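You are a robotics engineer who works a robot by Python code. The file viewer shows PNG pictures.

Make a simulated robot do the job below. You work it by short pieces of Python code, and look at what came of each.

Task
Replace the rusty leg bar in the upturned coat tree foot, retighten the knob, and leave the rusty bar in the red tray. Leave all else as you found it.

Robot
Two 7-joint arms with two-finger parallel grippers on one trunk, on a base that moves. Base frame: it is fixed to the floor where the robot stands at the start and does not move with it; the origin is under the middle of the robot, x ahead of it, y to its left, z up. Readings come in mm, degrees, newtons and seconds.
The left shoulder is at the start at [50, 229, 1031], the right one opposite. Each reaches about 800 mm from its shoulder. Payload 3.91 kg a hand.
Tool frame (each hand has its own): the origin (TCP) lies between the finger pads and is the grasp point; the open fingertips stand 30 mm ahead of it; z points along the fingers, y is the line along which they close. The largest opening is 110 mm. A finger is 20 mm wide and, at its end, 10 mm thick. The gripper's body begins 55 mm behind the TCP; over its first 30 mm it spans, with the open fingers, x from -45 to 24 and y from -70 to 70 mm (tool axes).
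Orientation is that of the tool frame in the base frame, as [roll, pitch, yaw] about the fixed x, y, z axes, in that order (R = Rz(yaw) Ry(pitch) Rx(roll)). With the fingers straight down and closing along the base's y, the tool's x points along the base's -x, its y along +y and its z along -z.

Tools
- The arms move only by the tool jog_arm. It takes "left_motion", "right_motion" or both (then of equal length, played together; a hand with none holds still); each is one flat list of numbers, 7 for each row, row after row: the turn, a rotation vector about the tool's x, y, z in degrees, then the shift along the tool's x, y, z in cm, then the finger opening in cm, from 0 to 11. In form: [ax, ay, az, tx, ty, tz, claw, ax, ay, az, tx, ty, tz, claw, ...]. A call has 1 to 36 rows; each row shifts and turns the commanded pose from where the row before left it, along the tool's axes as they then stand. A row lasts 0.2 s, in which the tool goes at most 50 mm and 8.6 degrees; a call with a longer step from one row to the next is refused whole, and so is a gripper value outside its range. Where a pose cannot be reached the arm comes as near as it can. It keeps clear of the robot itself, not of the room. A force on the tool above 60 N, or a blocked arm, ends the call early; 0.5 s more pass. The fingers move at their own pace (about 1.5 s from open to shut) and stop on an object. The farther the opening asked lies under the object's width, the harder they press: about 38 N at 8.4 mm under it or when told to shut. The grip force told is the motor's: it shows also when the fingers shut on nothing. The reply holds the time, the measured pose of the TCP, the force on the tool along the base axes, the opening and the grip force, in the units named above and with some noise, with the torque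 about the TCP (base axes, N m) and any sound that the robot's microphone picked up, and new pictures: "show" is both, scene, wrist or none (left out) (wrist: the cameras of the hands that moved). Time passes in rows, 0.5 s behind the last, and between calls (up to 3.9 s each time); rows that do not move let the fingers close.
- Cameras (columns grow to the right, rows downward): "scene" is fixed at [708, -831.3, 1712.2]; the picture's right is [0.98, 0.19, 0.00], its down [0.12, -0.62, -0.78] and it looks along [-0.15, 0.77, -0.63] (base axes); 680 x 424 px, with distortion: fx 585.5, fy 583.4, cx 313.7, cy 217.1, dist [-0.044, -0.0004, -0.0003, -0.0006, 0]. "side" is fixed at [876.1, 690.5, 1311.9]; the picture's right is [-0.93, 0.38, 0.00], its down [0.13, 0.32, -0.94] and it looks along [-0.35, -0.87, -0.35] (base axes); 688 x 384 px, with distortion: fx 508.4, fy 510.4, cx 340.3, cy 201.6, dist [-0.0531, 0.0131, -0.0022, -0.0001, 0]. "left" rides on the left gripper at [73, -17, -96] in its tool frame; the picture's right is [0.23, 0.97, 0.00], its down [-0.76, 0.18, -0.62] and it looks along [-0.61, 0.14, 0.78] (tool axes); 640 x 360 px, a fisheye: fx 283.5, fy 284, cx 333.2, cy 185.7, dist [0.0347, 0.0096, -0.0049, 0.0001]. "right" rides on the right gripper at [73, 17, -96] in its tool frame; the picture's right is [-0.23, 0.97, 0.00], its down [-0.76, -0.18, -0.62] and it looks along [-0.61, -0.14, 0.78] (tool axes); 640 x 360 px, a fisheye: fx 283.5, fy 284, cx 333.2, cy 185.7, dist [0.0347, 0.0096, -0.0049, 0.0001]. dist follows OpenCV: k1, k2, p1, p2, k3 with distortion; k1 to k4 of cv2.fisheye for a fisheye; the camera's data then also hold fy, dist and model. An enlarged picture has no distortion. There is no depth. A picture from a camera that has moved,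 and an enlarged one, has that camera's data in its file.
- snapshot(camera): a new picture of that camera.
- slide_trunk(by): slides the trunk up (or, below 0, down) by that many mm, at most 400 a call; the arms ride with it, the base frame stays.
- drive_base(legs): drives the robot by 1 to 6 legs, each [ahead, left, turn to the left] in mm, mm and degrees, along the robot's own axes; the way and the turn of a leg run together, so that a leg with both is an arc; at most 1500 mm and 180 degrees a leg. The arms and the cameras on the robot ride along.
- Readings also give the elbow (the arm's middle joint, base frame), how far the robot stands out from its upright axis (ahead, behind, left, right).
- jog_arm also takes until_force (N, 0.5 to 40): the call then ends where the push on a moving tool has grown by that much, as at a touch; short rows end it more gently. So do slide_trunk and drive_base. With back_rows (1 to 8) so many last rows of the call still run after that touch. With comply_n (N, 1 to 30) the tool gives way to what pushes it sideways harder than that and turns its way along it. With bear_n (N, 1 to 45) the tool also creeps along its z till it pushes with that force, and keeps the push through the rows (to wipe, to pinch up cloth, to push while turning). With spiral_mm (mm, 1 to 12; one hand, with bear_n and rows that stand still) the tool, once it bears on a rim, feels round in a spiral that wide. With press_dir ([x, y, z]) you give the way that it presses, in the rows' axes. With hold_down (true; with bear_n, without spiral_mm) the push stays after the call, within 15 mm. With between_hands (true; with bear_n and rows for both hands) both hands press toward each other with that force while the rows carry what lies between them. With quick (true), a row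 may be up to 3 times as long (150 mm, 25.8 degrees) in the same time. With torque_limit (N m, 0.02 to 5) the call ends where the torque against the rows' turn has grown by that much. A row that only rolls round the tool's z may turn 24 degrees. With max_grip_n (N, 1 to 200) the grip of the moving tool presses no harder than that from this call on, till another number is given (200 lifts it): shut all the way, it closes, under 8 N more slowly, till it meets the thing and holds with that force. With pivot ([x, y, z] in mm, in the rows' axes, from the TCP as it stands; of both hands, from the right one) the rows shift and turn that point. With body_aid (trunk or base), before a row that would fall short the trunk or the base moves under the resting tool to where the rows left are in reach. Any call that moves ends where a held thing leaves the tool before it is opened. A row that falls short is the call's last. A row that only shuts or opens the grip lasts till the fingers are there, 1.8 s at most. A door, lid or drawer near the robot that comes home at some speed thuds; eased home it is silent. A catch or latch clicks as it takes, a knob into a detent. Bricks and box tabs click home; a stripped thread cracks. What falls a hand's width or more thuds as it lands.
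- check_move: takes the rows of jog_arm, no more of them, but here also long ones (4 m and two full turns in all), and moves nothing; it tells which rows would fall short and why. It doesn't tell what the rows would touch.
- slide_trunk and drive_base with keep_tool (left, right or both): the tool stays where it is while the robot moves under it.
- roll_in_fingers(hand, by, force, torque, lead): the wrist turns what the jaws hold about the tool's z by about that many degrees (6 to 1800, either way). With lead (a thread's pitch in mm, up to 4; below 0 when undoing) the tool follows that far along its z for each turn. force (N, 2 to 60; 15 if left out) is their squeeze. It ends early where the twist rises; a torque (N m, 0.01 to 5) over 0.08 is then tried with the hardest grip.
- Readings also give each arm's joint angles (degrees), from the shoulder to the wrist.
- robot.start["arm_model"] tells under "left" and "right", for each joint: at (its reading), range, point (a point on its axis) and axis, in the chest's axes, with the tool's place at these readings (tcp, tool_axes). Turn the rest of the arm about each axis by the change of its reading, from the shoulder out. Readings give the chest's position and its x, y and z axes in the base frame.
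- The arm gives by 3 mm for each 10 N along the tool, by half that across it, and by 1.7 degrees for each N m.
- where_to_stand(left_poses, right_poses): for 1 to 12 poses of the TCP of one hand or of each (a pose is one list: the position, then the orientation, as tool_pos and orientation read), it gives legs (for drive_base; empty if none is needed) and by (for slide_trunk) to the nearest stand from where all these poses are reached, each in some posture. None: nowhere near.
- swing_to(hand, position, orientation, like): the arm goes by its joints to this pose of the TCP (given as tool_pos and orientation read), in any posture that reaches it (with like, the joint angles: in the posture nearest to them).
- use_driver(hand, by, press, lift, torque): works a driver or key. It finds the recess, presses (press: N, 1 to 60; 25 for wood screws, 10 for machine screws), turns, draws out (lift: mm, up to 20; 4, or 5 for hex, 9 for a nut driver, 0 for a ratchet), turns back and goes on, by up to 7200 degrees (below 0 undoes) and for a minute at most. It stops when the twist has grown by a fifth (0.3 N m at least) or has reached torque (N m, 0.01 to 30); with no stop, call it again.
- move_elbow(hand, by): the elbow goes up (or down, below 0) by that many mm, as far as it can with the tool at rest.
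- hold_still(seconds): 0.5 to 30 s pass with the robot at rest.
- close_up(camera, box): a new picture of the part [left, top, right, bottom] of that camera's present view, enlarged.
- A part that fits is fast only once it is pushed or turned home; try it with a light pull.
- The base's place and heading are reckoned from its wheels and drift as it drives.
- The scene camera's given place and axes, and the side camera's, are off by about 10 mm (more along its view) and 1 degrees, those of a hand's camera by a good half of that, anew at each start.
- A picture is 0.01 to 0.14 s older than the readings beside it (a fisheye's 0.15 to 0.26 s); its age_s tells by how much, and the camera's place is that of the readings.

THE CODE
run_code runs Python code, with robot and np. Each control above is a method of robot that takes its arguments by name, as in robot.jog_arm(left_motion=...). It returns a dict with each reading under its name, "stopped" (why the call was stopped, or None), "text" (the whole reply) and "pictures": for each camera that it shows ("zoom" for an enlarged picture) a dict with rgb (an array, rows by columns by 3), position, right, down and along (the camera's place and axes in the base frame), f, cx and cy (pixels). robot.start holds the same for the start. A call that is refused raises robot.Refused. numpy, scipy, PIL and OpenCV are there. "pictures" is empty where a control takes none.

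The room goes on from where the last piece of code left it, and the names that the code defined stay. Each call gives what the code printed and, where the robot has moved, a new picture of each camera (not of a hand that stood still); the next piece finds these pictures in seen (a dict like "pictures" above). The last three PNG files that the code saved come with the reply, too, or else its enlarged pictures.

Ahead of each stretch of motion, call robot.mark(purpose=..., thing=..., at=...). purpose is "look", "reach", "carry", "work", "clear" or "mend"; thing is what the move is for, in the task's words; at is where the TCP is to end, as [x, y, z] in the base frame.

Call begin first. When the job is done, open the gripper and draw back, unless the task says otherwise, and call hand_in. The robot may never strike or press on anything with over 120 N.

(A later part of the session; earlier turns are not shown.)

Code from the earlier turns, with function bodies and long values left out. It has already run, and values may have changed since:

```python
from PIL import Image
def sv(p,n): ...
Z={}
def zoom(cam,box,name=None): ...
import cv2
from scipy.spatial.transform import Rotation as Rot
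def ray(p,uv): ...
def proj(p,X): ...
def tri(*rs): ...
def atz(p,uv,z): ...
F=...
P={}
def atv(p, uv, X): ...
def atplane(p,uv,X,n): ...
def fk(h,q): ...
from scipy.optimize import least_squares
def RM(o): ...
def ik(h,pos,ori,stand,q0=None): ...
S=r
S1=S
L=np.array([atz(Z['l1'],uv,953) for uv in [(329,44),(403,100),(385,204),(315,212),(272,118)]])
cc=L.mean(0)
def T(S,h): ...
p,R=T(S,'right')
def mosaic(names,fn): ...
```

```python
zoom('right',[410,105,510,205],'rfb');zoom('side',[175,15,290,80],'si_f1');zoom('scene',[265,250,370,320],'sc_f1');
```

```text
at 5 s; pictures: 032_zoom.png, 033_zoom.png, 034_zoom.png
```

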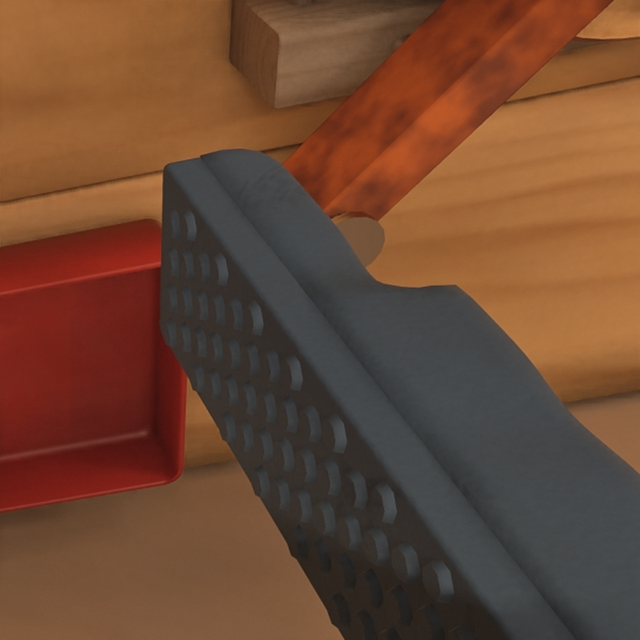

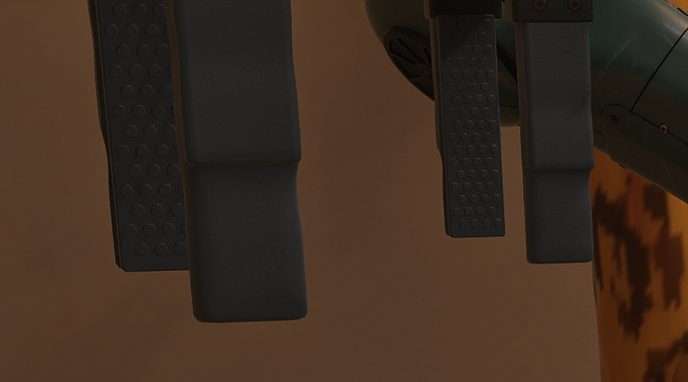

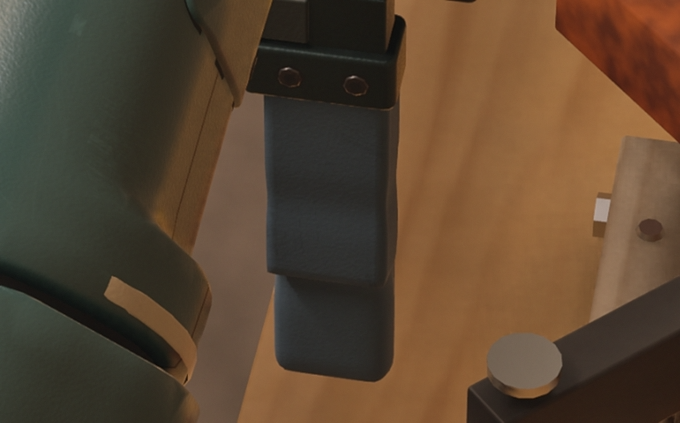

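```python
ST={'s0':robot.start,'s1':S1}
OBS=[] # (pic, cam, state, target, uv, sigma px)
def ob(n,cam,st,tg,uv,sg=1.5): OBS.append((n,cam,st,tg,np.array(uv,float),sg))
for k,(u,v) in F.items():
    if k!='knob': ob('sc_foot','scene','s0',k,u);ob('si_foot','side','s0',k,v)
ob('si_spare','side','s0','sB',(231,71));ob('si_spare','side','s0','sA',(410,288));ob('sc_spare','scene','s0','sA',(329,64))
for n,c,uvs in [('sc_knob','scene',[(281,89),(381,101),(413,178),(317,213),(233,158)]),('si_knob','side',[(416,132),(290,152),(222,109),(313,63),(424,77)])]:
    ob(n,c,'s0','knob',np.mean(uvs,0),3)
ob('r_spare','right','s0','sA',(548,300));ob('r_spare','right','s0','sB',(51,389),3);ob('l_spare','left','s0','sA',(396,547));ob('l_spare','left','s0','sB',(88,483))
for k,uv in {'rA':(464,215),'bB':(107,302),'bA':(338,529),'sA':(77,166),'knob':(254,434)}.items(): ob('r1','right','s1',k,uv)
for k,uv in {'rB':(86,355),'bA':(531,465),'knob':(341,136)}.items(): ob('l1','left','s1',k,uv)
for n,h,sy,u1,u2 in [('lfa','left',-1,(446,151),(447,340)),('lfb','left',1,(208,122),(123,275)),('rfa','right',-1,(389,96),(467,247)),('rfb','right',1,(163,164),(160,335))]:
    ob(n,h,'s1',(h,(10,sy*55.6,30)),u1,5);ob(n,h,'s1',(h,(-10,sy*55.6,30)),u2,5)
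ob('si_f1','side','s1',('left',(-10,-55.6,30)),(122,272),3);ob('si_f1','side','s1',('left',(0,62,30)),(252,321),4)
ob('si_f1','side','s1',('right',(0,-55.6,30)),(477,237.5),2);ob('si_f1','side','s1',('right',(0,62,30)),(560,264),3)
ob('sc_f1','scene','s1',('right',(0,-63,29)),(330,377),6)
P['sB']=np.array([574,-383,845.])
def corr(p,cam,x,S=None):
    q=dict(p);dR=Rot.from_rotvec(np.radians(x[:3])).as_matrix();dt=x[3:6]
    if cam in('left','right'):
        R=T(S,cam)[1];dR=R@dR@R.T;dt=R@dt
    q['position']=np.array(p['position'])+dt
    for k in('right','down','along'): q[k]=dR@np.array(p[k])
    return q
CAMS=['scene','side','left','right']
def BA(verbose=True):
    global CX,PB,PE
    names=sorted({o[3] for o in OBS if isinstance(o[3],str)})
    keys=sorted({(o[2],o[1]) for o in OBS if o[1] in('left','right')}|{(o[2],o[3][0]) for o in OBS if not isinstance(o[3],str)})
    def un(x):
        cx={c:x[6*i:6*i+6] for i,c in enumerate(CAMS)};b=x[24:27];i=27
        pe={k:x[i+6*j:i+6*j+6] for j,k in enumerate(keys)};i+=6*len(keys)
        pp={k:x[i+3*j:i+3*j+3] for j,k in enumerate(names)};return cx,b,pe,pp
    def f(x,show=False):
        cx,b,pe,pp=un(x);r=[]
        for n,cam,st,tg,uv,sg in OBS:
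            S=ST[st];q=corr(Z[n],cam,cx[cam],S)
            if isinstance(tg,str):
                X=pp[tg]
                if st=='s0' and cam in('left','right'): X=RM([0,0,b[2]])@X+[b[0],b[1],0]
            else:
                p,R=T(S,tg[0]);e=pe[(st,tg[0])];X=p+e[3:]+Rot.from_rotvec(np.radians(e[:3])).apply(R@np.array(tg[1],float))
            if cam in('left','right'):
                p,R=T(S,cam);e=pe[(st,cam)];X=p+Rot.from_rotvec(-np.radians(e[:3])).apply(X-p-e[3:])
            d=proj(q,X)[0]-uv;r+=list(d/sg)
            if show and np.abs(d/sg).max()>1.2: print(n,tg,d)
        for c in CAMS: r+=list(cx[c]/(np.array([.7,.7,.7,9,9,9]) if c in('scene','side') else np.array([.4,.4,.4,3.5,3.5,3.5])))
        r+=list(b/[4,4,.3])
        for k in keys: r+=list(pe[k]/[.1,.1,.1,.6,.6,.6])
        zs=[pp[k][2] for k in('rA','rB','bA','bB')];r+=list((np.array(zs)-np.mean(zs))/.3);r.append((pp['sA'][2]-pp['sB'][2])/.3)
        r+=list(((pp['rA']+pp['rB'])/2-pp['knob'])[:2]/.5)+list(((pp['bA']+pp['bB'])/2-pp['knob'])[:2]/.5)
        l=[np.linalg.norm(pp[a+'A']-pp[a+'B']) for a in 'rbs'];r+=list((np.array(l)-np.mean(l))/.3)
        return np.array(r)
    x0=np.r_[np.zeros(27+6*len(keys)),np.concatenate([P[k] for k in names])]
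    s=least_squares(f,x0);CX,b,PE,PB=un(s.x)
    sd=np.sqrt(np.diag(np.linalg.inv(s.jac.T@s.jac)));sdp=un(sd)[3]
    if verbose:
        f(s.x,True);print('cost',s.cost,'base',b)
        for c in CAMS: print(c,CX[c])
        for k in names: print(k,PB[k],sdp[k])
        for a in 'rbs':
            d=PB[a+'A']-PB[a+'B'];print(a,(PB[a+'A']+PB[a+'B'])/2,np.linalg.norm(d),np.degrees(np.arctan2(d[1],d[0])))
BA()
for n in ['lfa','lfb','l1']:
    p,R=T(S1,'left');print(R.T@(Z[n]['position']-p))
for n in ['rfa','rfb','r1']:
    p,R=T(S1,'right');print(R.T@(Z[n]['position']-p))
```

```text
r1 knob [0.67 2.81]
cost 17.34398586574232 base [ 2.45 -3.35  0.01]
scene [-0.34  0.25 -0.2  -2.48 19.73 -2.53]
side [ 0.    0.29  0.02 -3.08  6.74  0.28]
left [ 0.23 -0.27  0.4  -2.03 -3.2  -1.73]
right [-0.42  0.   -0.37  9.22 -3.05 -2.25]
bA [825.28  74.06 933.05] [1.39 1.33 1.71]
bB [ 631.41 -117.83  933.09] [1.17 1.07 1.68]
knob [728.1  -22.03 953.28] [1.16 1.1  1.59]
rA [632.52  74.8  933.09] [1.32 1.42 1.69]
rB [ 824.23 -119.22  933.17] [1.35 1.18 1.68]
sA [ 565.05 -107.65  847.37] [1.42 1.24 1.91]
sB [ 567.39 -380.35  847.39] [1.65 1.52 1.93]
r [728.38 -22.21 933.13] 272.74597455933394 134.6569328190748
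b [728.35 -21.88 933.07] 272.76761525685464 44.70601585586857
s [ 566.22 -244.    847.38] 272.7134807798587 90.49230942692347
[ 72.33 -16.93 -95.36]
[ 72.33 -16.93 -95.36]
[ 72.33 -16.93 -95.36]
[ 71.73  18.2  -96.93]
[ 71.73  18.2  -96.93]
[ 71.73  18.2  -96.93]
at 5 s; pictures: none, as the robot has not moved
```

```python
from scipy.ndimage import gaussian_filter1d
def yawof(R): return np.degrees(np.arctan2(R[1,0],R[0,0]))
def plan(h,wps,claw,vmax=42,wmax=8.0,blend=12,start=None,claw0=None,level=True):
    """wps: list of (x,y,z,yaw); yaw is continuous from the first one; rounded corners, eased ends"""
    p0,R0=T(S,h) if start is None else start
    y0=yawof(R0);y0+=360*round((wps[0][3]-y0)/360)
    tilt=Rot.from_matrix(RM([180,0,y0]).T@R0).as_rotvec()
    W=np.array([list(p0)+[y0]]+[list(w) for w in wps],float)
    d=np.diff(W,axis=0);c=np.maximum(np.linalg.norm(d[:,:3],axis=1)/vmax,np.abs(d[:,3])/wmax)+1e-6
    s=np.r_[0,np.cumsum(c)];N=800;ss=np.linspace(0,s[-1],N)
    D=np.stack([np.interp(ss,s,W[:,i]) for i in range(4)],1)
    if len(wps)>1 and blend>0:
        sg=blend/vmax/(ss[1]-ss[0]);m=min(int(4*sg)+1,N-1)
        D=gaussian_filter1d(np.pad(D,((m,m),(0,0)),mode='reflect',reflect_type='odd'),sg,axis=0)[m:-m]
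    n=max(2,int(np.ceil(s[-1])))
    while True:
        k=np.arange(n);v=np.minimum(1,np.minimum((k+.8)/2.4,(n-1-k+.6)/2.6))
        if v.sum()>=s[-1]: break
        n+=1
    t=np.cumsum(v)/v.sum();Q=np.stack([np.interp(t*s[-1],ss,D[:,i]) for i in range(4)],1)
    rows=[];p,R=p0,R0
    for q,tt in zip(Q,t):
        Rn=RM([180,0,q[3]])@Rot.from_rotvec(tilt*((1-tt) if level else 1)).as_matrix()
        rows+=list(np.degrees(Rot.from_matrix(R.T@Rn).as_rotvec()))+list(R.T@(q[:3]-p)/10)+[claw if claw0 is None else claw0+(claw-claw0)*tt]
        p,R=q[:3],Rn
    return [float(x) for x in rows]
def rep(h,r=None):
    r=r or S
    print('t',r['time_s'],'stopped:',r['stopped'],'|',h,r[h+'_tool_pos'],r[h+'_orientation'],'F',r[h+'_ft_force'],'T',r[h+'_torque'],'open',r[h+'_opening'],'grip',r[h+'_gripper_force'],'q',r[h+'_joint angles'])
    known=set(robot.start.keys())
    for l in r['text'].split('\n'):
        if l.split(':')[0] not in known: print('   >>',l)
def jog(h,rows,**kw):
    global S
    S=robot.jog_arm(**{h+'_motion':[float(x) for x in rows]},**kw);rep(h);return S
rows=plan('left',[(728,-22,1060,127),(728,-22,1005,127)],7.0)
ck=robot.check_move(left_motion=rows);print(len(rows)//7,ck['text'])
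```

```text
11 every row is in reach
at 5 s; pictures: scene, side
```

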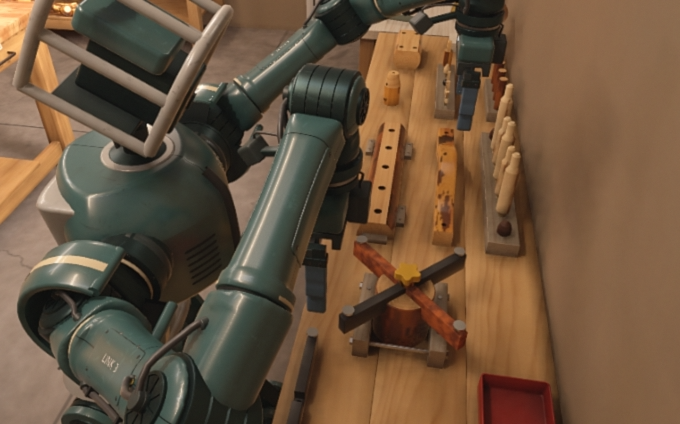

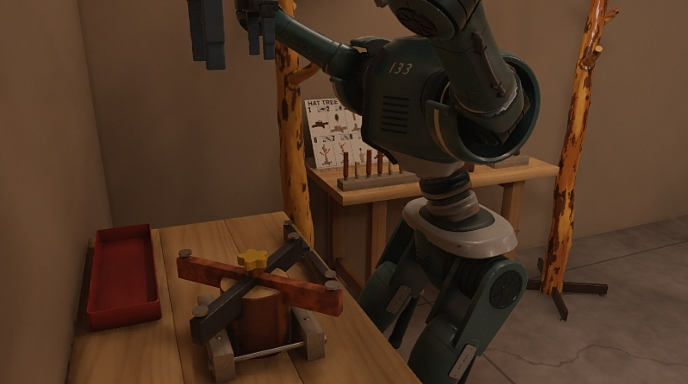

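```python
robot.mark(purpose='reach',thing='knob',at=[728,-22,1005])
jog('left',rows);ST['s2']=S
zoom('left',[230,30,430,200],'l2');zoom('side',[195,205,310,285],'si2');zoom('scene',[355,225,465,300],'sc2');
```

```text
t 7.3 stopped: None | left [727.8, -24.1, 1004.6] [-179.9, 0.1, 127.1] F [-0.5, 0.8, 0.5] T [0.01, -0.02, -0.03] open 70.0 grip 0.0 q [103.6, 43.0, -102.2, 111.4, -81.7, 83.6, -166.1]
   >> left joints allow a turn about the tool's z of: [0.0, -350.0]
at 7 s; pictures: scene, left, side, 038_zoom.png, 039_zoom.png, 040_zoom.png
```

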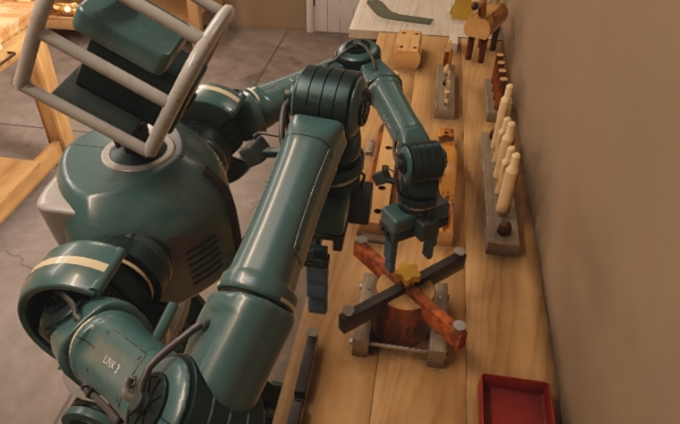

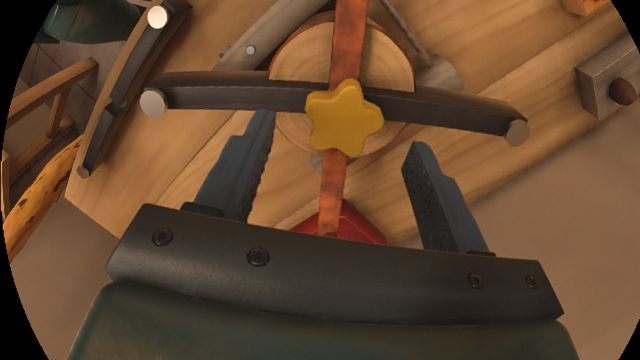

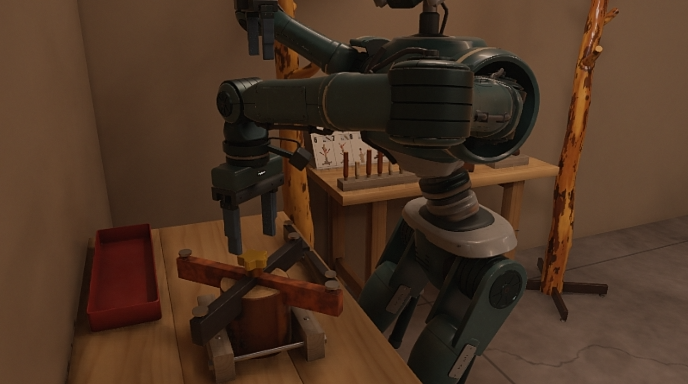

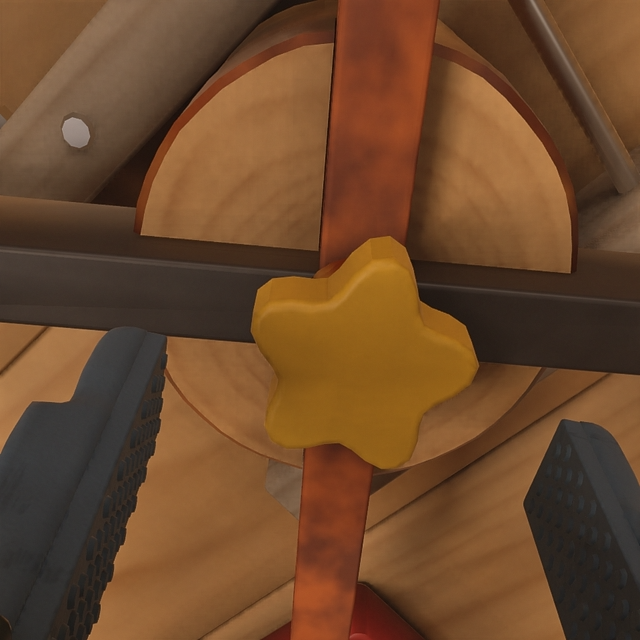

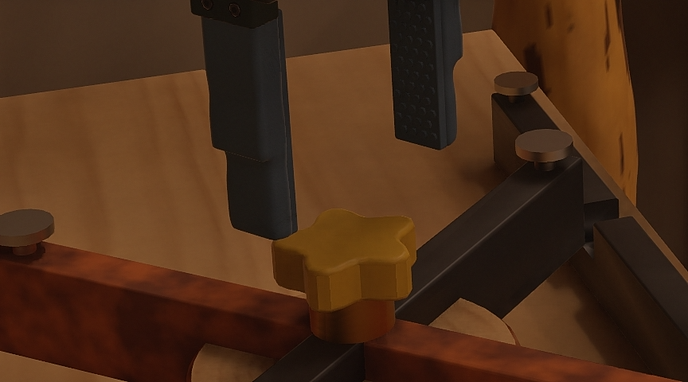

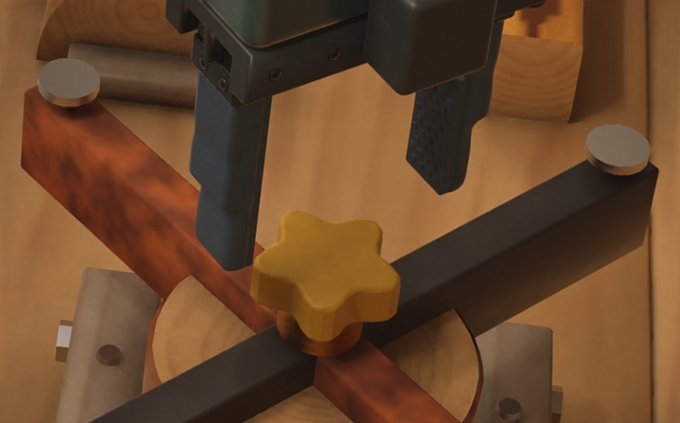

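```python
zoom('left',[60,0,220,190],'l2a');zoom('left',[480,95,560,165],'l2b')
sn=robot.snapshot(camera='left');print(sn.keys(),sn['text'],sn['pictures']['left']['position'],Z['l2']['position'],Z['l2a']['position']);print(S['text'])
```

```text
dict_keys(['stopped', 'text', 'taken', 'pictures']) taken [ 669.3   24.2 1101. ] [ 669.3   24.2 1101. ] [ 669.3   24.2 1101. ]
time_s: 7.3
left_tool_pos: [727.8, -24.1, 1004.6]
left_orientation: [-179.9, 0.1, 127.1]
left_ft_force: [-0.5, 0.8, 0.5]
left_torque: [0.01, -0.02, -0.03]
left_opening: 70.0
left_gripper_force: 0.0
left_joint angles: [103.6, 43.0, -102.2, 111.4, -81.7, 83.6, -166.1]
left_elbow: [592.9, 244.1, 1225.4]
right_tool_pos: [628.3, -331.1, 1259.2]
right_orientation: [180.0, 0.1, 180.0]
right_ft_force: [-0.7, -0.5, 0.3]
right_torque: [-0.01, 0.0, -0.03]
right_opening: 110.2
right_gripper_force: 0.1
right_joint angles: [121.8, 38.9, -72.7, 107.1, -51.9, 115.0, -99.1]
right_elbow: [567.5, -589.6, 1310.8]
left joints allow a turn about the tool's z of: [0.0, -350.0]
trunk travel left (down, up): [-392.0, 111.0]
robot x, y, heading: [306.8, -182.7, 0.3]
stands out: [479.0, 295.0, 490.0, 475.0]
chest position: [308.1, -183.0, 1172.5]
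chest axes: [[1.0, -0.0006, -0.0001], [0.0006, 1.0, 0.0], [0.0001, 0.0, 1.0]]
at 7 s; pictures: 042_zoom.png, 043_zoom.png
```

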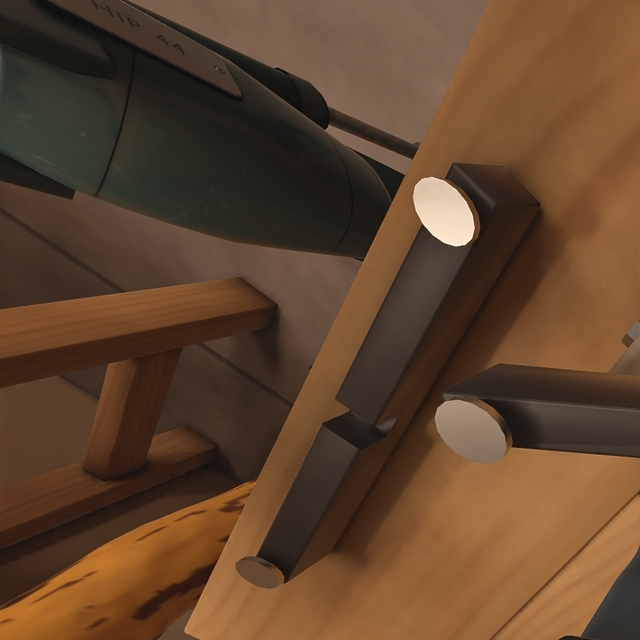

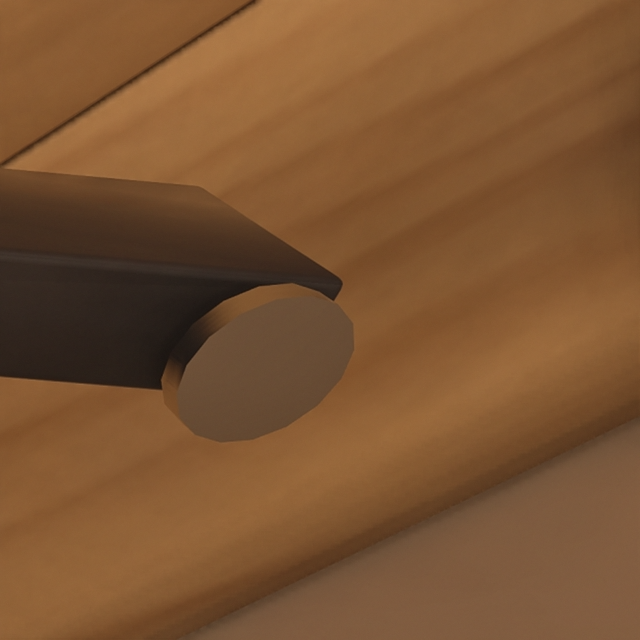

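```python
ob('l2a','left','s2','sA',(444,212));ob('l2a','left','s2','sB',(257,572));ob('l2a','left','s2','bB',(471,431));ob('l2b','left','s2','bA',(266,368),3)
L=np.array([atz(Z['l2'],uv,953) for uv in [(388,258),(479,373),(388,470),(274,443),(257,314)]]);ob('l2','left','s2','knob',proj(Z['l2'],L.mean(0))[0],2)
for tg,uv in [((10,-35.6,30),(167,335)),((10,35.6,30),(561,419)),((-10,35.6,30),(522,503))]: ob('l2','left','s2',('left',tg),uv,2.5)
for tg,uv in [((-10,-35.6,30),(395,138)),((10,-35.6,30),(441,150)),((10,35.6,30),(297,234))]: ob('si2','side','s2',('left',tg),uv,2)
for tg,uv in [((10,35.6,30),(406,159)),((-10,35.6,30),(439,195)),((-10,-35.6,30),(252,266))]: ob('sc2','scene','s2',('left',tg),uv,2)
ob('si2','side','s2','bB',(544,141));ob('si2','side','s2','sB',(516,80));ob('sc2','scene','s2','rA',(69,79));ob('sc2','scene','s2','bA',(618,146));ob('si_rB','side','s0','rB',(219,75));ob('si_rA','side','s0','rA',(409,54));ob('sc_rB','scene','s0','rB',(415,185));ob('sc_bB','scene','s0','bB',(245,112))
BA()
q=corr(Z['l2'],'left',CX['left'],S)
L=np.array([atz(q,uv,PB['knob'][2]) for uv in [(388,258),(479,373),(388,470),(274,443),(257,314)]]);cc=L.mean(0);print(cc,np.linalg.norm(L-cc,axis=1),np.degrees(np.arctan2(*(L-cc)[:,1::-1].T))%72)
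print(PE)
```

```text
r1 knob [0.55 3.  ]
lfa ('left', (10, -55.6, 30)) [-0.99 -6.43]
l2b bA [2.51 4.41]
l2 ('left', (10, -35.6, 30)) [4.27 2.01]
si2 ('left', (-10, -35.6, 30)) [-2.74 -0.52]
si2 ('left', (10, 35.6, 30)) [ 1.03 -3.38]
sc2 ('left', (-10, -35.6, 30)) [ 2.49 -0.66]
cost 33.895290723934835 base [ 2.1  -2.99 -0.  ]
scene [-0.4   0.28 -0.26 -2.52 20.98 -3.59]
side [ 0.04  0.19 -0.03 -2.93  3.49  0.72]
left [ 0.32 -0.31  0.4  -2.15 -2.73 -2.09]
right [-0.31 -0.06 -0.33  9.27 -2.75 -2.01]
bA [825.16  72.37 933.07] [0.7  0.67 0.72]
bB [ 631.89 -119.1   933.39] [0.6  0.64 0.69]
knob [728.34 -23.6  953.61] [0.57 0.57 0.78]
rA [632.87  72.75 933.38] [0.72 0.77 0.72]
rB [ 824.56 -120.35  933.52] [0.65 0.7  0.69]
sA [ 565.82 -108.74  847.59] [0.78 0.79 0.97]
sB [ 567.88 -380.78  847.6 ] [1.02 1.11 0.99]
r [728.72 -23.8  933.45] 272.08803488513075 134.7885467186031
b [728.52 -23.36 933.23] 272.0647221442379 44.732252244983144
s [ 566.85 -244.76  847.6 ] 272.04875863150653 90.4329394398865
[728.1  -24.33 953.61] [24.9  25.05 23.98 23.92 23.97] [55.45 51.96 49.74 55.39 51.75]
{('s0', 'left'): array([ 0.01,  0.01, -0.03, -0.07, -0.1 , -0.01]), ('s0', 'right'): array([ 0.02, -0.01,  0.01,  0.02,  0.17,  0.05]), ('s1', 'left'): array([-0.06,  0.02,  0.03, -0.1 , -0.48, -0.08]), ('s1', 'right'): array([ 0.02, -0.01, -0.01,  0.19, -0.3 , -0.29]), ('s2', 'left'): array([-0.01, -0.04, -0.02, -0.01,  0.61,  0.34])}
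at 7 s; pictures: none, as the robot has not moved
```

```python
robot.mark(purpose='reach',thing='knob',at=[728.2,-24.1,963])
rows=plan('left',[(728.2,-24.1,963,126.5)],6.0,vmax=20,claw0=7.0)
rows+=[0,0,0,0,0,0,3.5]+[0,0,0,0,0,0,3.5]*2
jog('left',rows);ST['s3']=S
zoom('left',[230,80,430,250],'l3');zoom('side',[195,205,310,285],'si3');
```

```text
t 9.5 stopped: None | left [728.5, -22.6, 964.0] [180.0, 0.1, 126.2] F [0.8, 1.4, 0.6] T [0.05, -0.03, 0.04] open 46.3 grip 38.0 q [100.3, 42.5, -105.9, 111.4, -86.1, 78.9, -166.3]
   >> left_mean force: [0.79, 1.65, 0.37]
   >> right_mean force: [0.3, -0.09, -0.06]
   >> left joints allow a turn about the tool's z of: [0.0, -340.0]
at 10 s; pictures: scene, left, side, 046_zoom.png, 047_zoom.png
```

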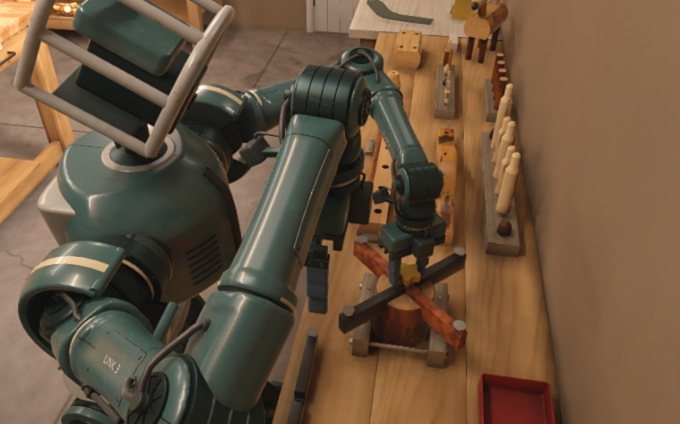

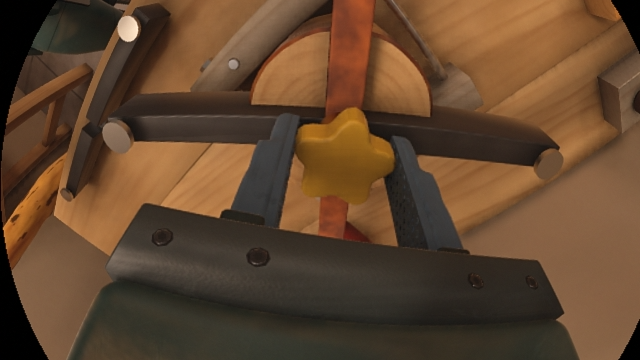

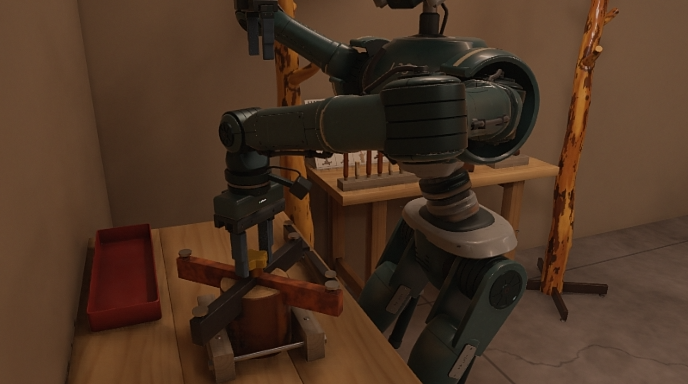

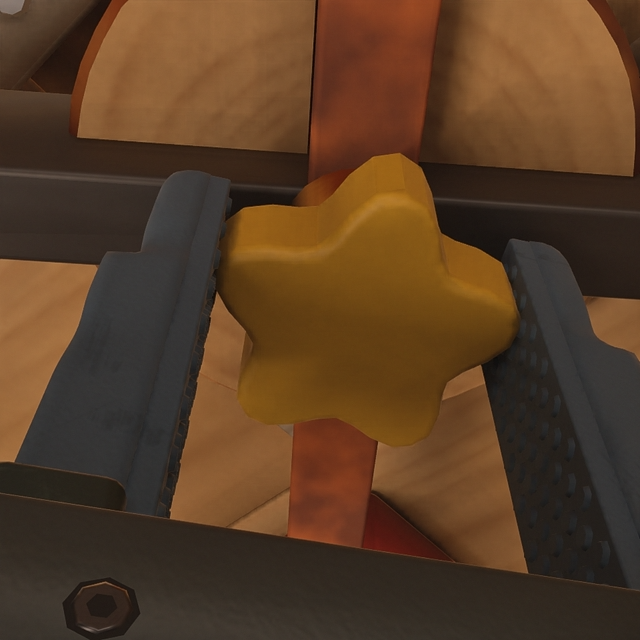

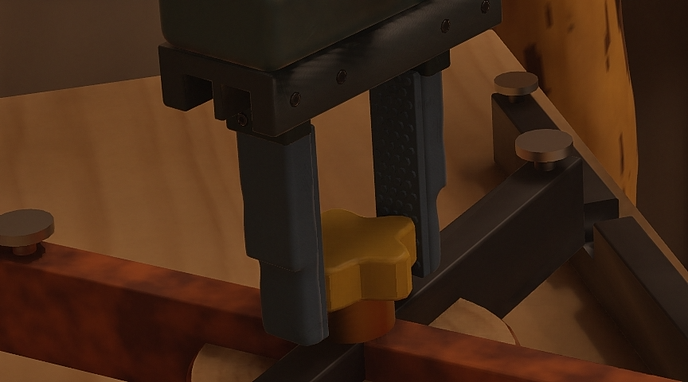

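```python
robot.mark(purpose='work',thing='knob',at=[728.4,-23.3,965])
jog('left',[0,0,-3,0,0,0,3.5]*3,torque_limit=2.5)
zoom('left',[230,80,430,250],'l4');
```

```text
t 10.4 stopped: None | left [728.3, -22.8, 964.1] [-180.0, 0.1, 135.0] F [-1.2, 3.0, 0.1] T [0.0, 0.01, -0.03] open 46.3 grip 38.0 q [100.2, 42.5, -105.8, 111.4, -86.2, 78.9, -157.5]
   >> left joints allow a turn about the tool's z of: [10.0, -330.0]
at 10 s; pictures: scene, left, side, 050_zoom.png
```

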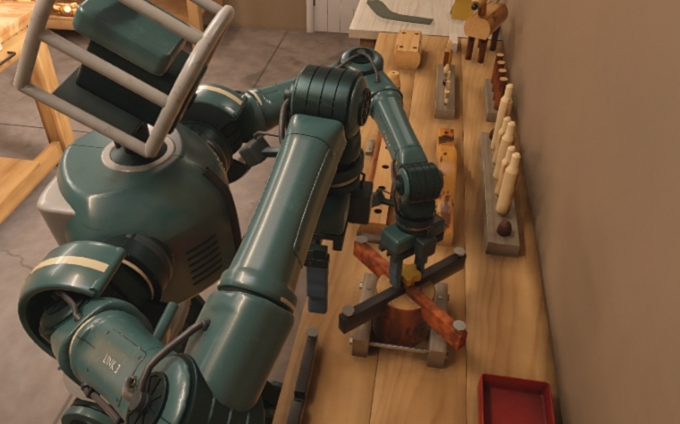

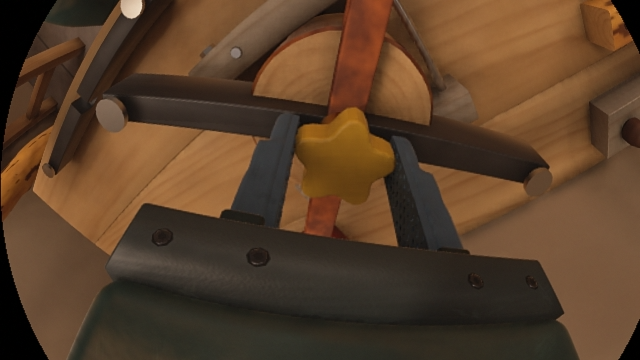

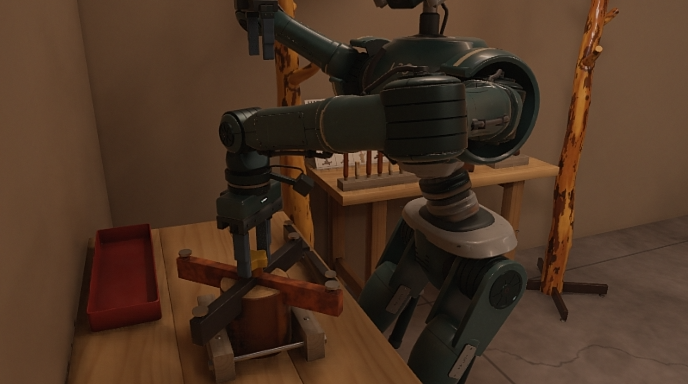

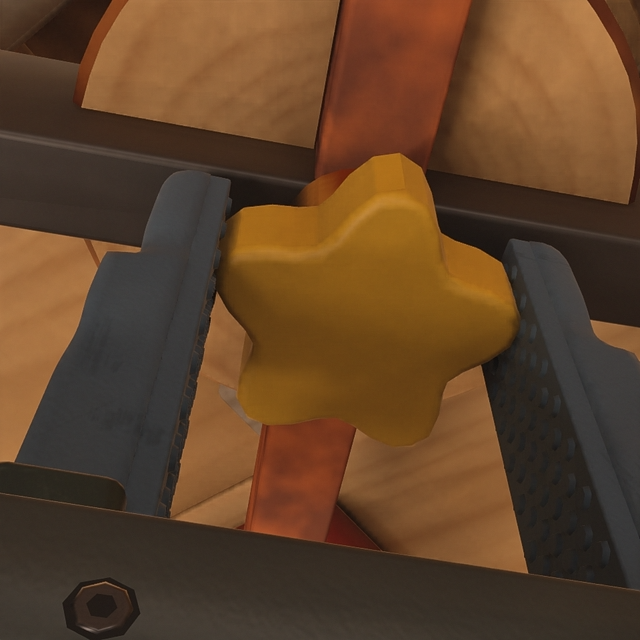

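```python
def twist(deg,dz,claw,step=23.5):
    n=int(np.ceil(abs(deg)/step));return [0,0,deg/n,0,0,dz/10/n,claw]*n
try: jog('left',twist(-315,-1.5,3.5),torque_limit=1.5)
except robot.Refused as e:
    print(e);jog('left',twist(-315,-1.5,3.5),quick=True,torque_limit=1.5)
zoom('left',[230,80,430,250],'l5');zoom('side',[195,215,310,285],'si5');
```

```text
t 13.6 stopped: None | left [730.2, -24.0, 965.0] [-180.0, 0.1, 90.9] F [1.6, 3.6, -1.3] T [0.02, -0.06, -0.05] open 46.3 grip 38.0 q [107.7, 40.4, -114.9, 111.1, -81.8, 73.0, 157.4]
   >> left joints allow a turn about the tool's z of: [330.0, -10.0]
at 14 s; pictures: scene, left, side, 053_zoom.png, 054_zoom.png
```

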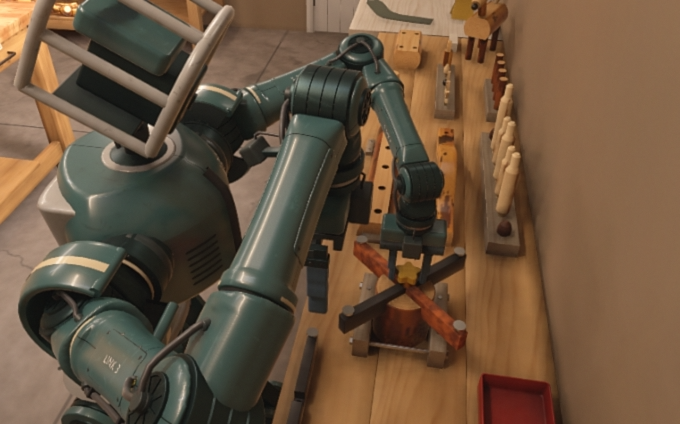

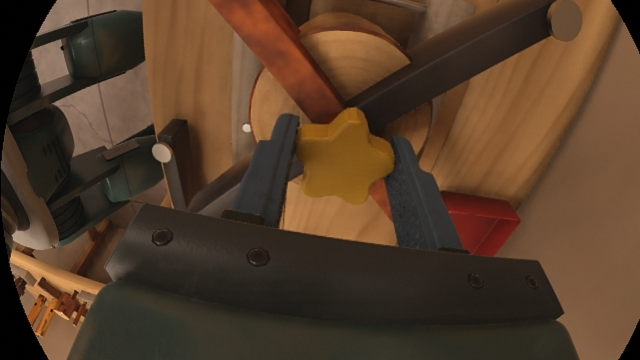

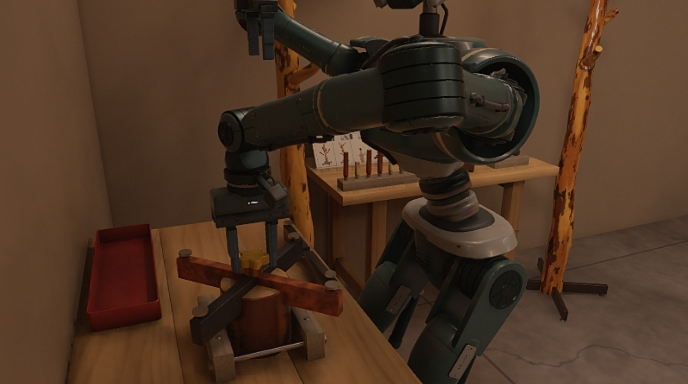

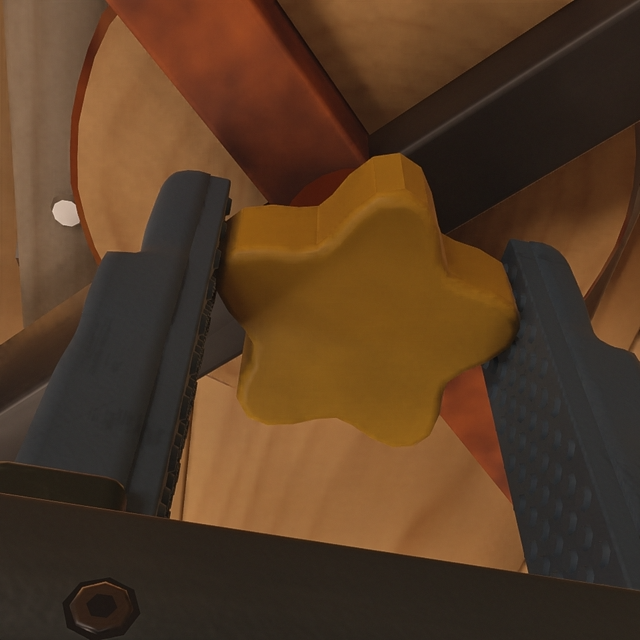

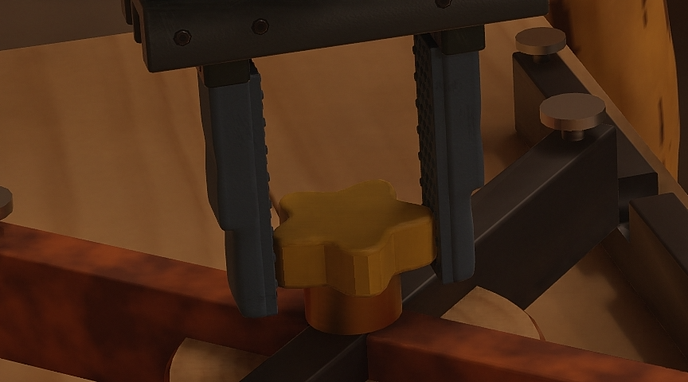

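```python
def shift_rows(h,rows,dworld):
    # spread a small world shift over the rows (rows only roll about z)
    R=T(S,h)[1];A=np.array(rows,float).reshape(-1,7);n=len(A)
    for a in A:
        a[3:6]+=R.T@np.array(dworld)/10/n;R=R@Rot.from_rotvec(np.radians(a[:3])).as_matrix()
    return list(A.ravel())
robot.mark(purpose='work',thing='knob',at=[728.6,-23,967])
rows=[0,0,0,0,0,0,5.9]+shift_rows('left',twist(324,0.3,5.9),[0.2,0.5,0])+[0,0,0,0,0,0,3.5]
jog('left',rows)
if not S['stopped']: jog('left',twist(-324,-2.6,3.5),torque_limit=1.5)
zoom('left',[230,80,430,250],'l6');zoom('side',[195,215,310,285],'si6');
```

```text
t 17.9 stopped: None | left [729.1, -22.9, 965.9] [-180.0, 0.1, 126.3] F [0.4, -0.7, 0.6] T [-0.07, 0.03, -0.02] open 46.3 grip 38.0 q [99.9, 42.7, -105.1, 111.4, -86.2, 79.5, -166.3]
   >> left joints allow a turn about the tool's z of: [0.0, -340.0]
t 21.1 stopped: None | left [731.6, -22.2, 967.0] [180.0, 0.1, 90.6] F [1.8, 2.7, -2.4] T [-0.1, -0.04, -0.05] open 46.3 grip 38.0 q [107.7, 40.6, -114.5, 111.3, -81.7, 73.4, 157.2]
   >> left joints allow a turn about the tool's z of: [330.0, -10.0]
at 21 s; pictures: scene, side, 058_zoom.png, 059_zoom.png
```

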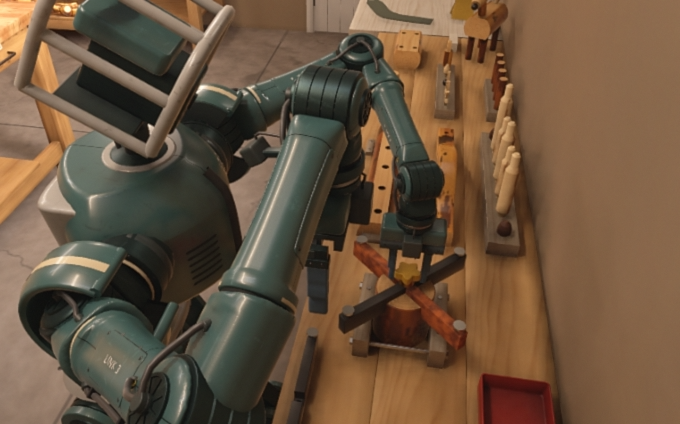

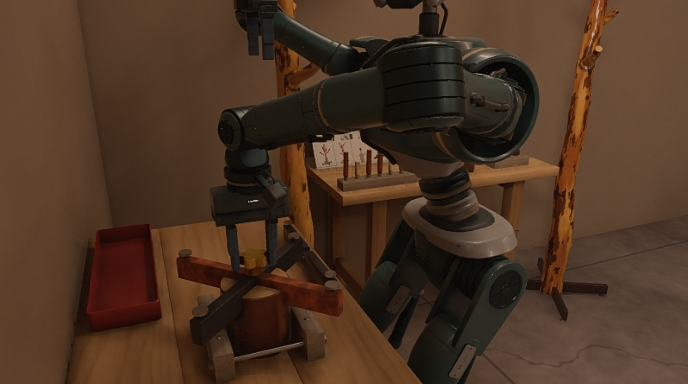

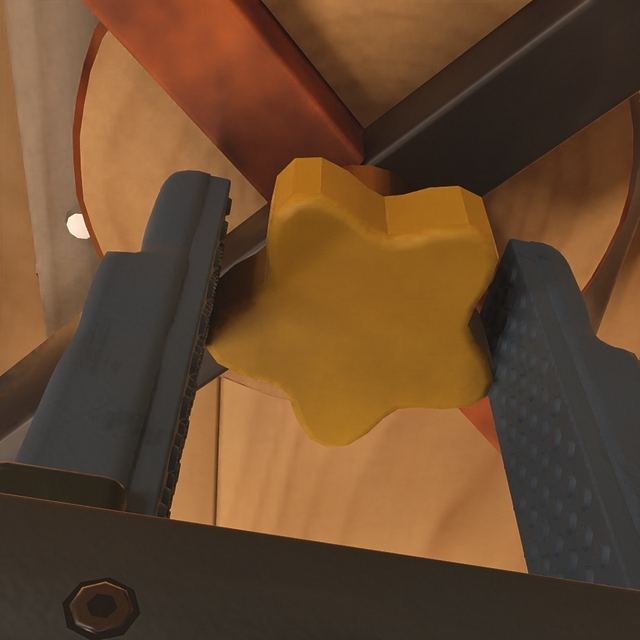

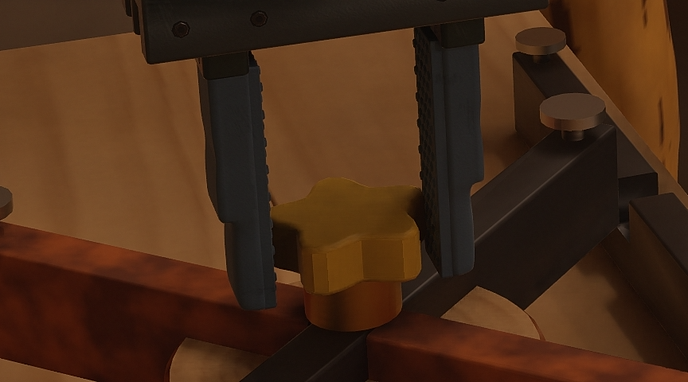

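```python
def C(n,cam,st=None): return corr(Z[n],cam,CX[cam],ST[st] if st else S)
K0=PB['knob'].copy();dv=np.array([876,690,0])-np.r_[K0[:2],0];dv/=np.linalg.norm(dv)
for n,uv in [('si_knob',(338,257)),('si2',(352,343.5)),('si5',(353,335)),('si6',(353,331.5))]:
    print(n,atv(C(n,'side'),uv,K0+13*dv))
ims=[]
for n in ['si2','si5','si6']:
    q=C(n,'side');ex=np.array([-dv[1],dv[0],0])
    g=np.array([[K0*[1,1,0]+13*dv+ex*a+[0,0,z] for a in np.arange(-18,18,.1)] for z in np.arange(945,910,-.1)])
    uv=proj(q,g.reshape(-1,3)).reshape(g.shape[0],-1,2).astype(np.float32)
    ims.append(np.clip(cv2.remap(q['rgb'],uv[...,0],uv[...,1],cv2.INTER_CUBIC)*2.2,0,255).astype(np.uint8))
Image.fromarray(np.hstack(ims)).save('m.png')
```

```text
si_knob [731.99 -11.07 922.6 ]
si2 [732.06 -11.08 922.51]
si5 [732.04 -11.08 923.49]
si6 [731.97 -11.07 924.62]
at 21 s; pictures: m.png
```

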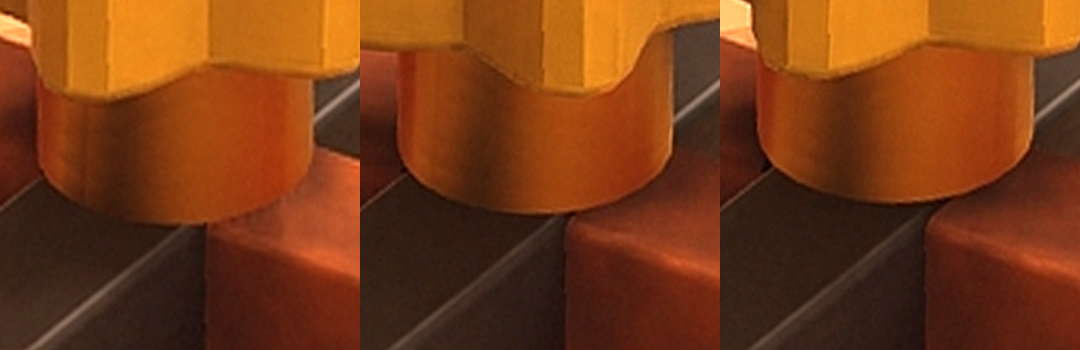

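```python
def collar(names,z1=950,z0=910):
    ims=[]
    for n in names:
        q=C(n,'side');ex=np.array([-dv[1],dv[0],0])
        a,z=np.meshgrid(np.arange(-18,18,.1),np.arange(z1,z0,-.1))
        g=K0*[1,1,0]+13*dv+a[...,None]*ex+z[...,None]*np.array([0,0,1])
        uv=proj(q,g.reshape(-1,3)).reshape(g.shape[0],-1,2).astype(np.float32)
        ims.append(np.clip(cv2.remap(q['rgb'],uv[...,0],uv[...,1],cv2.INTER_CUBIC)*2.2,0,255).astype(np.uint8))
    Image.fromarray(np.hstack(ims)).save('m.png')
NS=2
def undo_stroke():
    global NS
    robot.mark(purpose='work',thing='knob',at=[729,-23,965+1.1*(NS+1)])
    jog('left',[0,0,0,0,0,0,5.9]+twist(324,1.45,5.9)+[0,0,0,0,0,0,3.5]+twist(-324,-2.6,3.5));NS+=1
    zoom('side',[195,215,310,285],'su%d'%NS)
undo_stroke();collar(['si5','si6','su3'])
```

```text
t 28.6 stopped: None | left [730.9, -22.4, 968.2] [-179.9, -0.1, 90.7] F [0.2, -0.7, -1.5] T [0.0, 0.01, -0.02] open 46.3 grip 38.2 q [108.2, 40.3, -114.8, 111.1, -81.3, 73.5, 157.3]
   >> left joints allow a turn about the tool's z of: [330.0, -10.0]
at 29 s; pictures: scene, side, m.png
```

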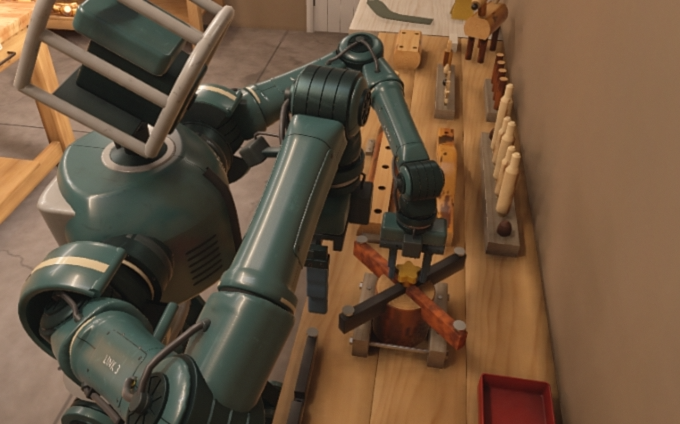

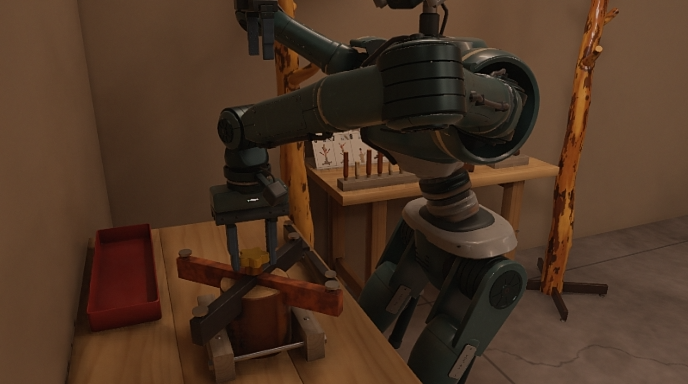

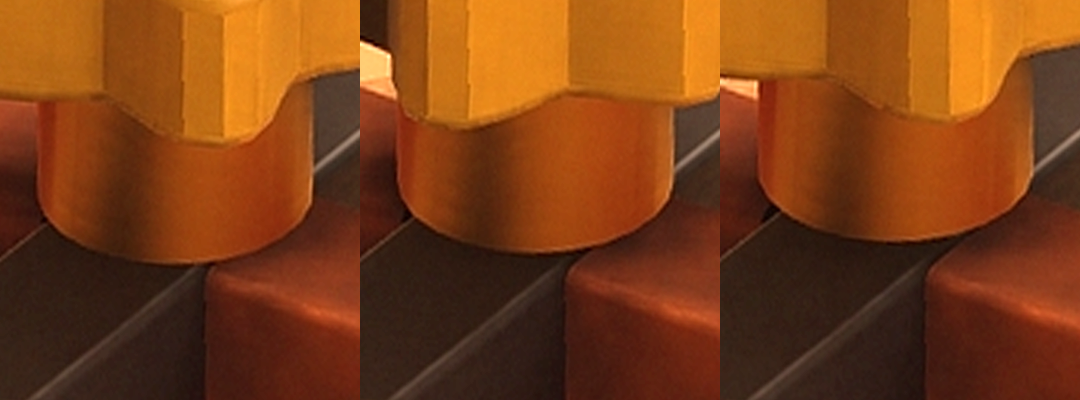

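```python
undo_stroke();collar(['si6','su3','su4'])
```

```text
t 35.9 stopped: None | left [730.5, -21.7, 968.7] [-179.9, -0.1, 90.2] F [1.9, -0.5, 0.1] T [0.01, -0.01, -0.05] open 46.3 grip 38.1 q [108.5, 40.3, -114.7, 111.2, -81.1, 73.6, 156.8]
   >> left joints allow a turn about the tool's z of: [330.0, -10.0]
at 36 s; pictures: scene, side, m.png
```

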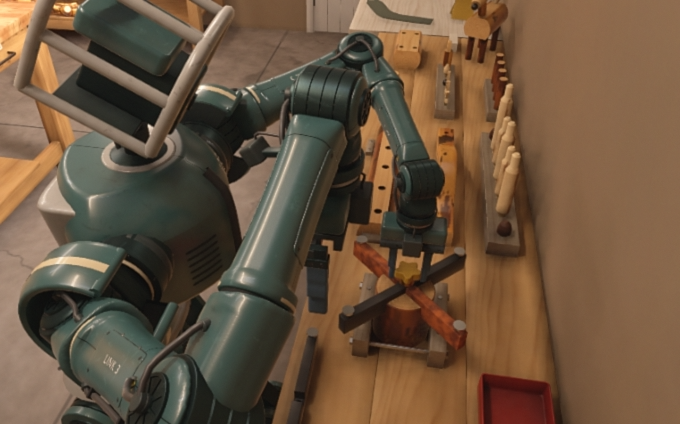

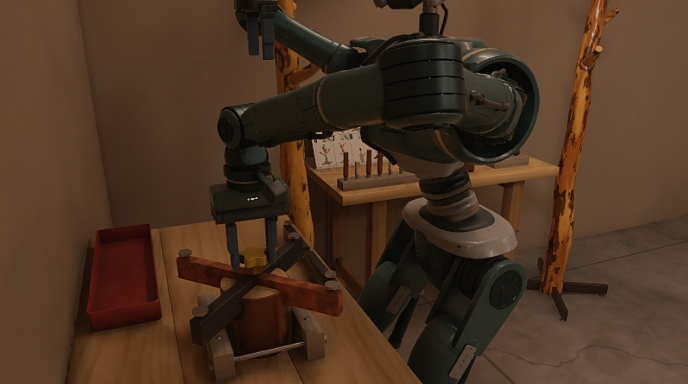

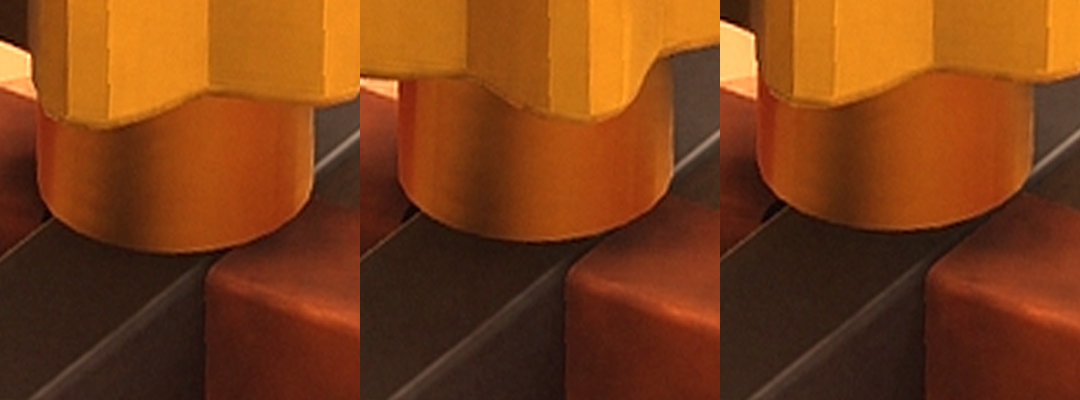

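```python
robot.mark(purpose='work',thing='knob',at=[730,-22,974])
jog('left',[0,0,0,0,0,-0.12,3.5]*4,until_force=5)
zoom('side',[195,215,310,285],'su4b');collar(['su4','su4b'])
```

```text
t 37.0 stopped: stopped in row 3 (left hand): the force on the tool changed by as much as was asked; the commanded pose now lies on the row's line, as far along as the tool got | left [730.5, -21.7, 968.7] [-180.0, -0.1, 90.4] F [2.7, 1.0, -0.4] T [0.04, -0.02, -0.01] open 46.3 grip 38.1 q [108.4, 40.3, -114.6, 111.2, -81.2, 73.7, 157.1]
   >> left joints allow a turn about the tool's z of: [330.0, -10.0]
   >> stopped in row 3 (left hand): the force on the tool changed by as much as was asked; the commanded pose now lies on the row's line, as far along as the tool got
at 37 s; pictures: scene, side, m.png
```

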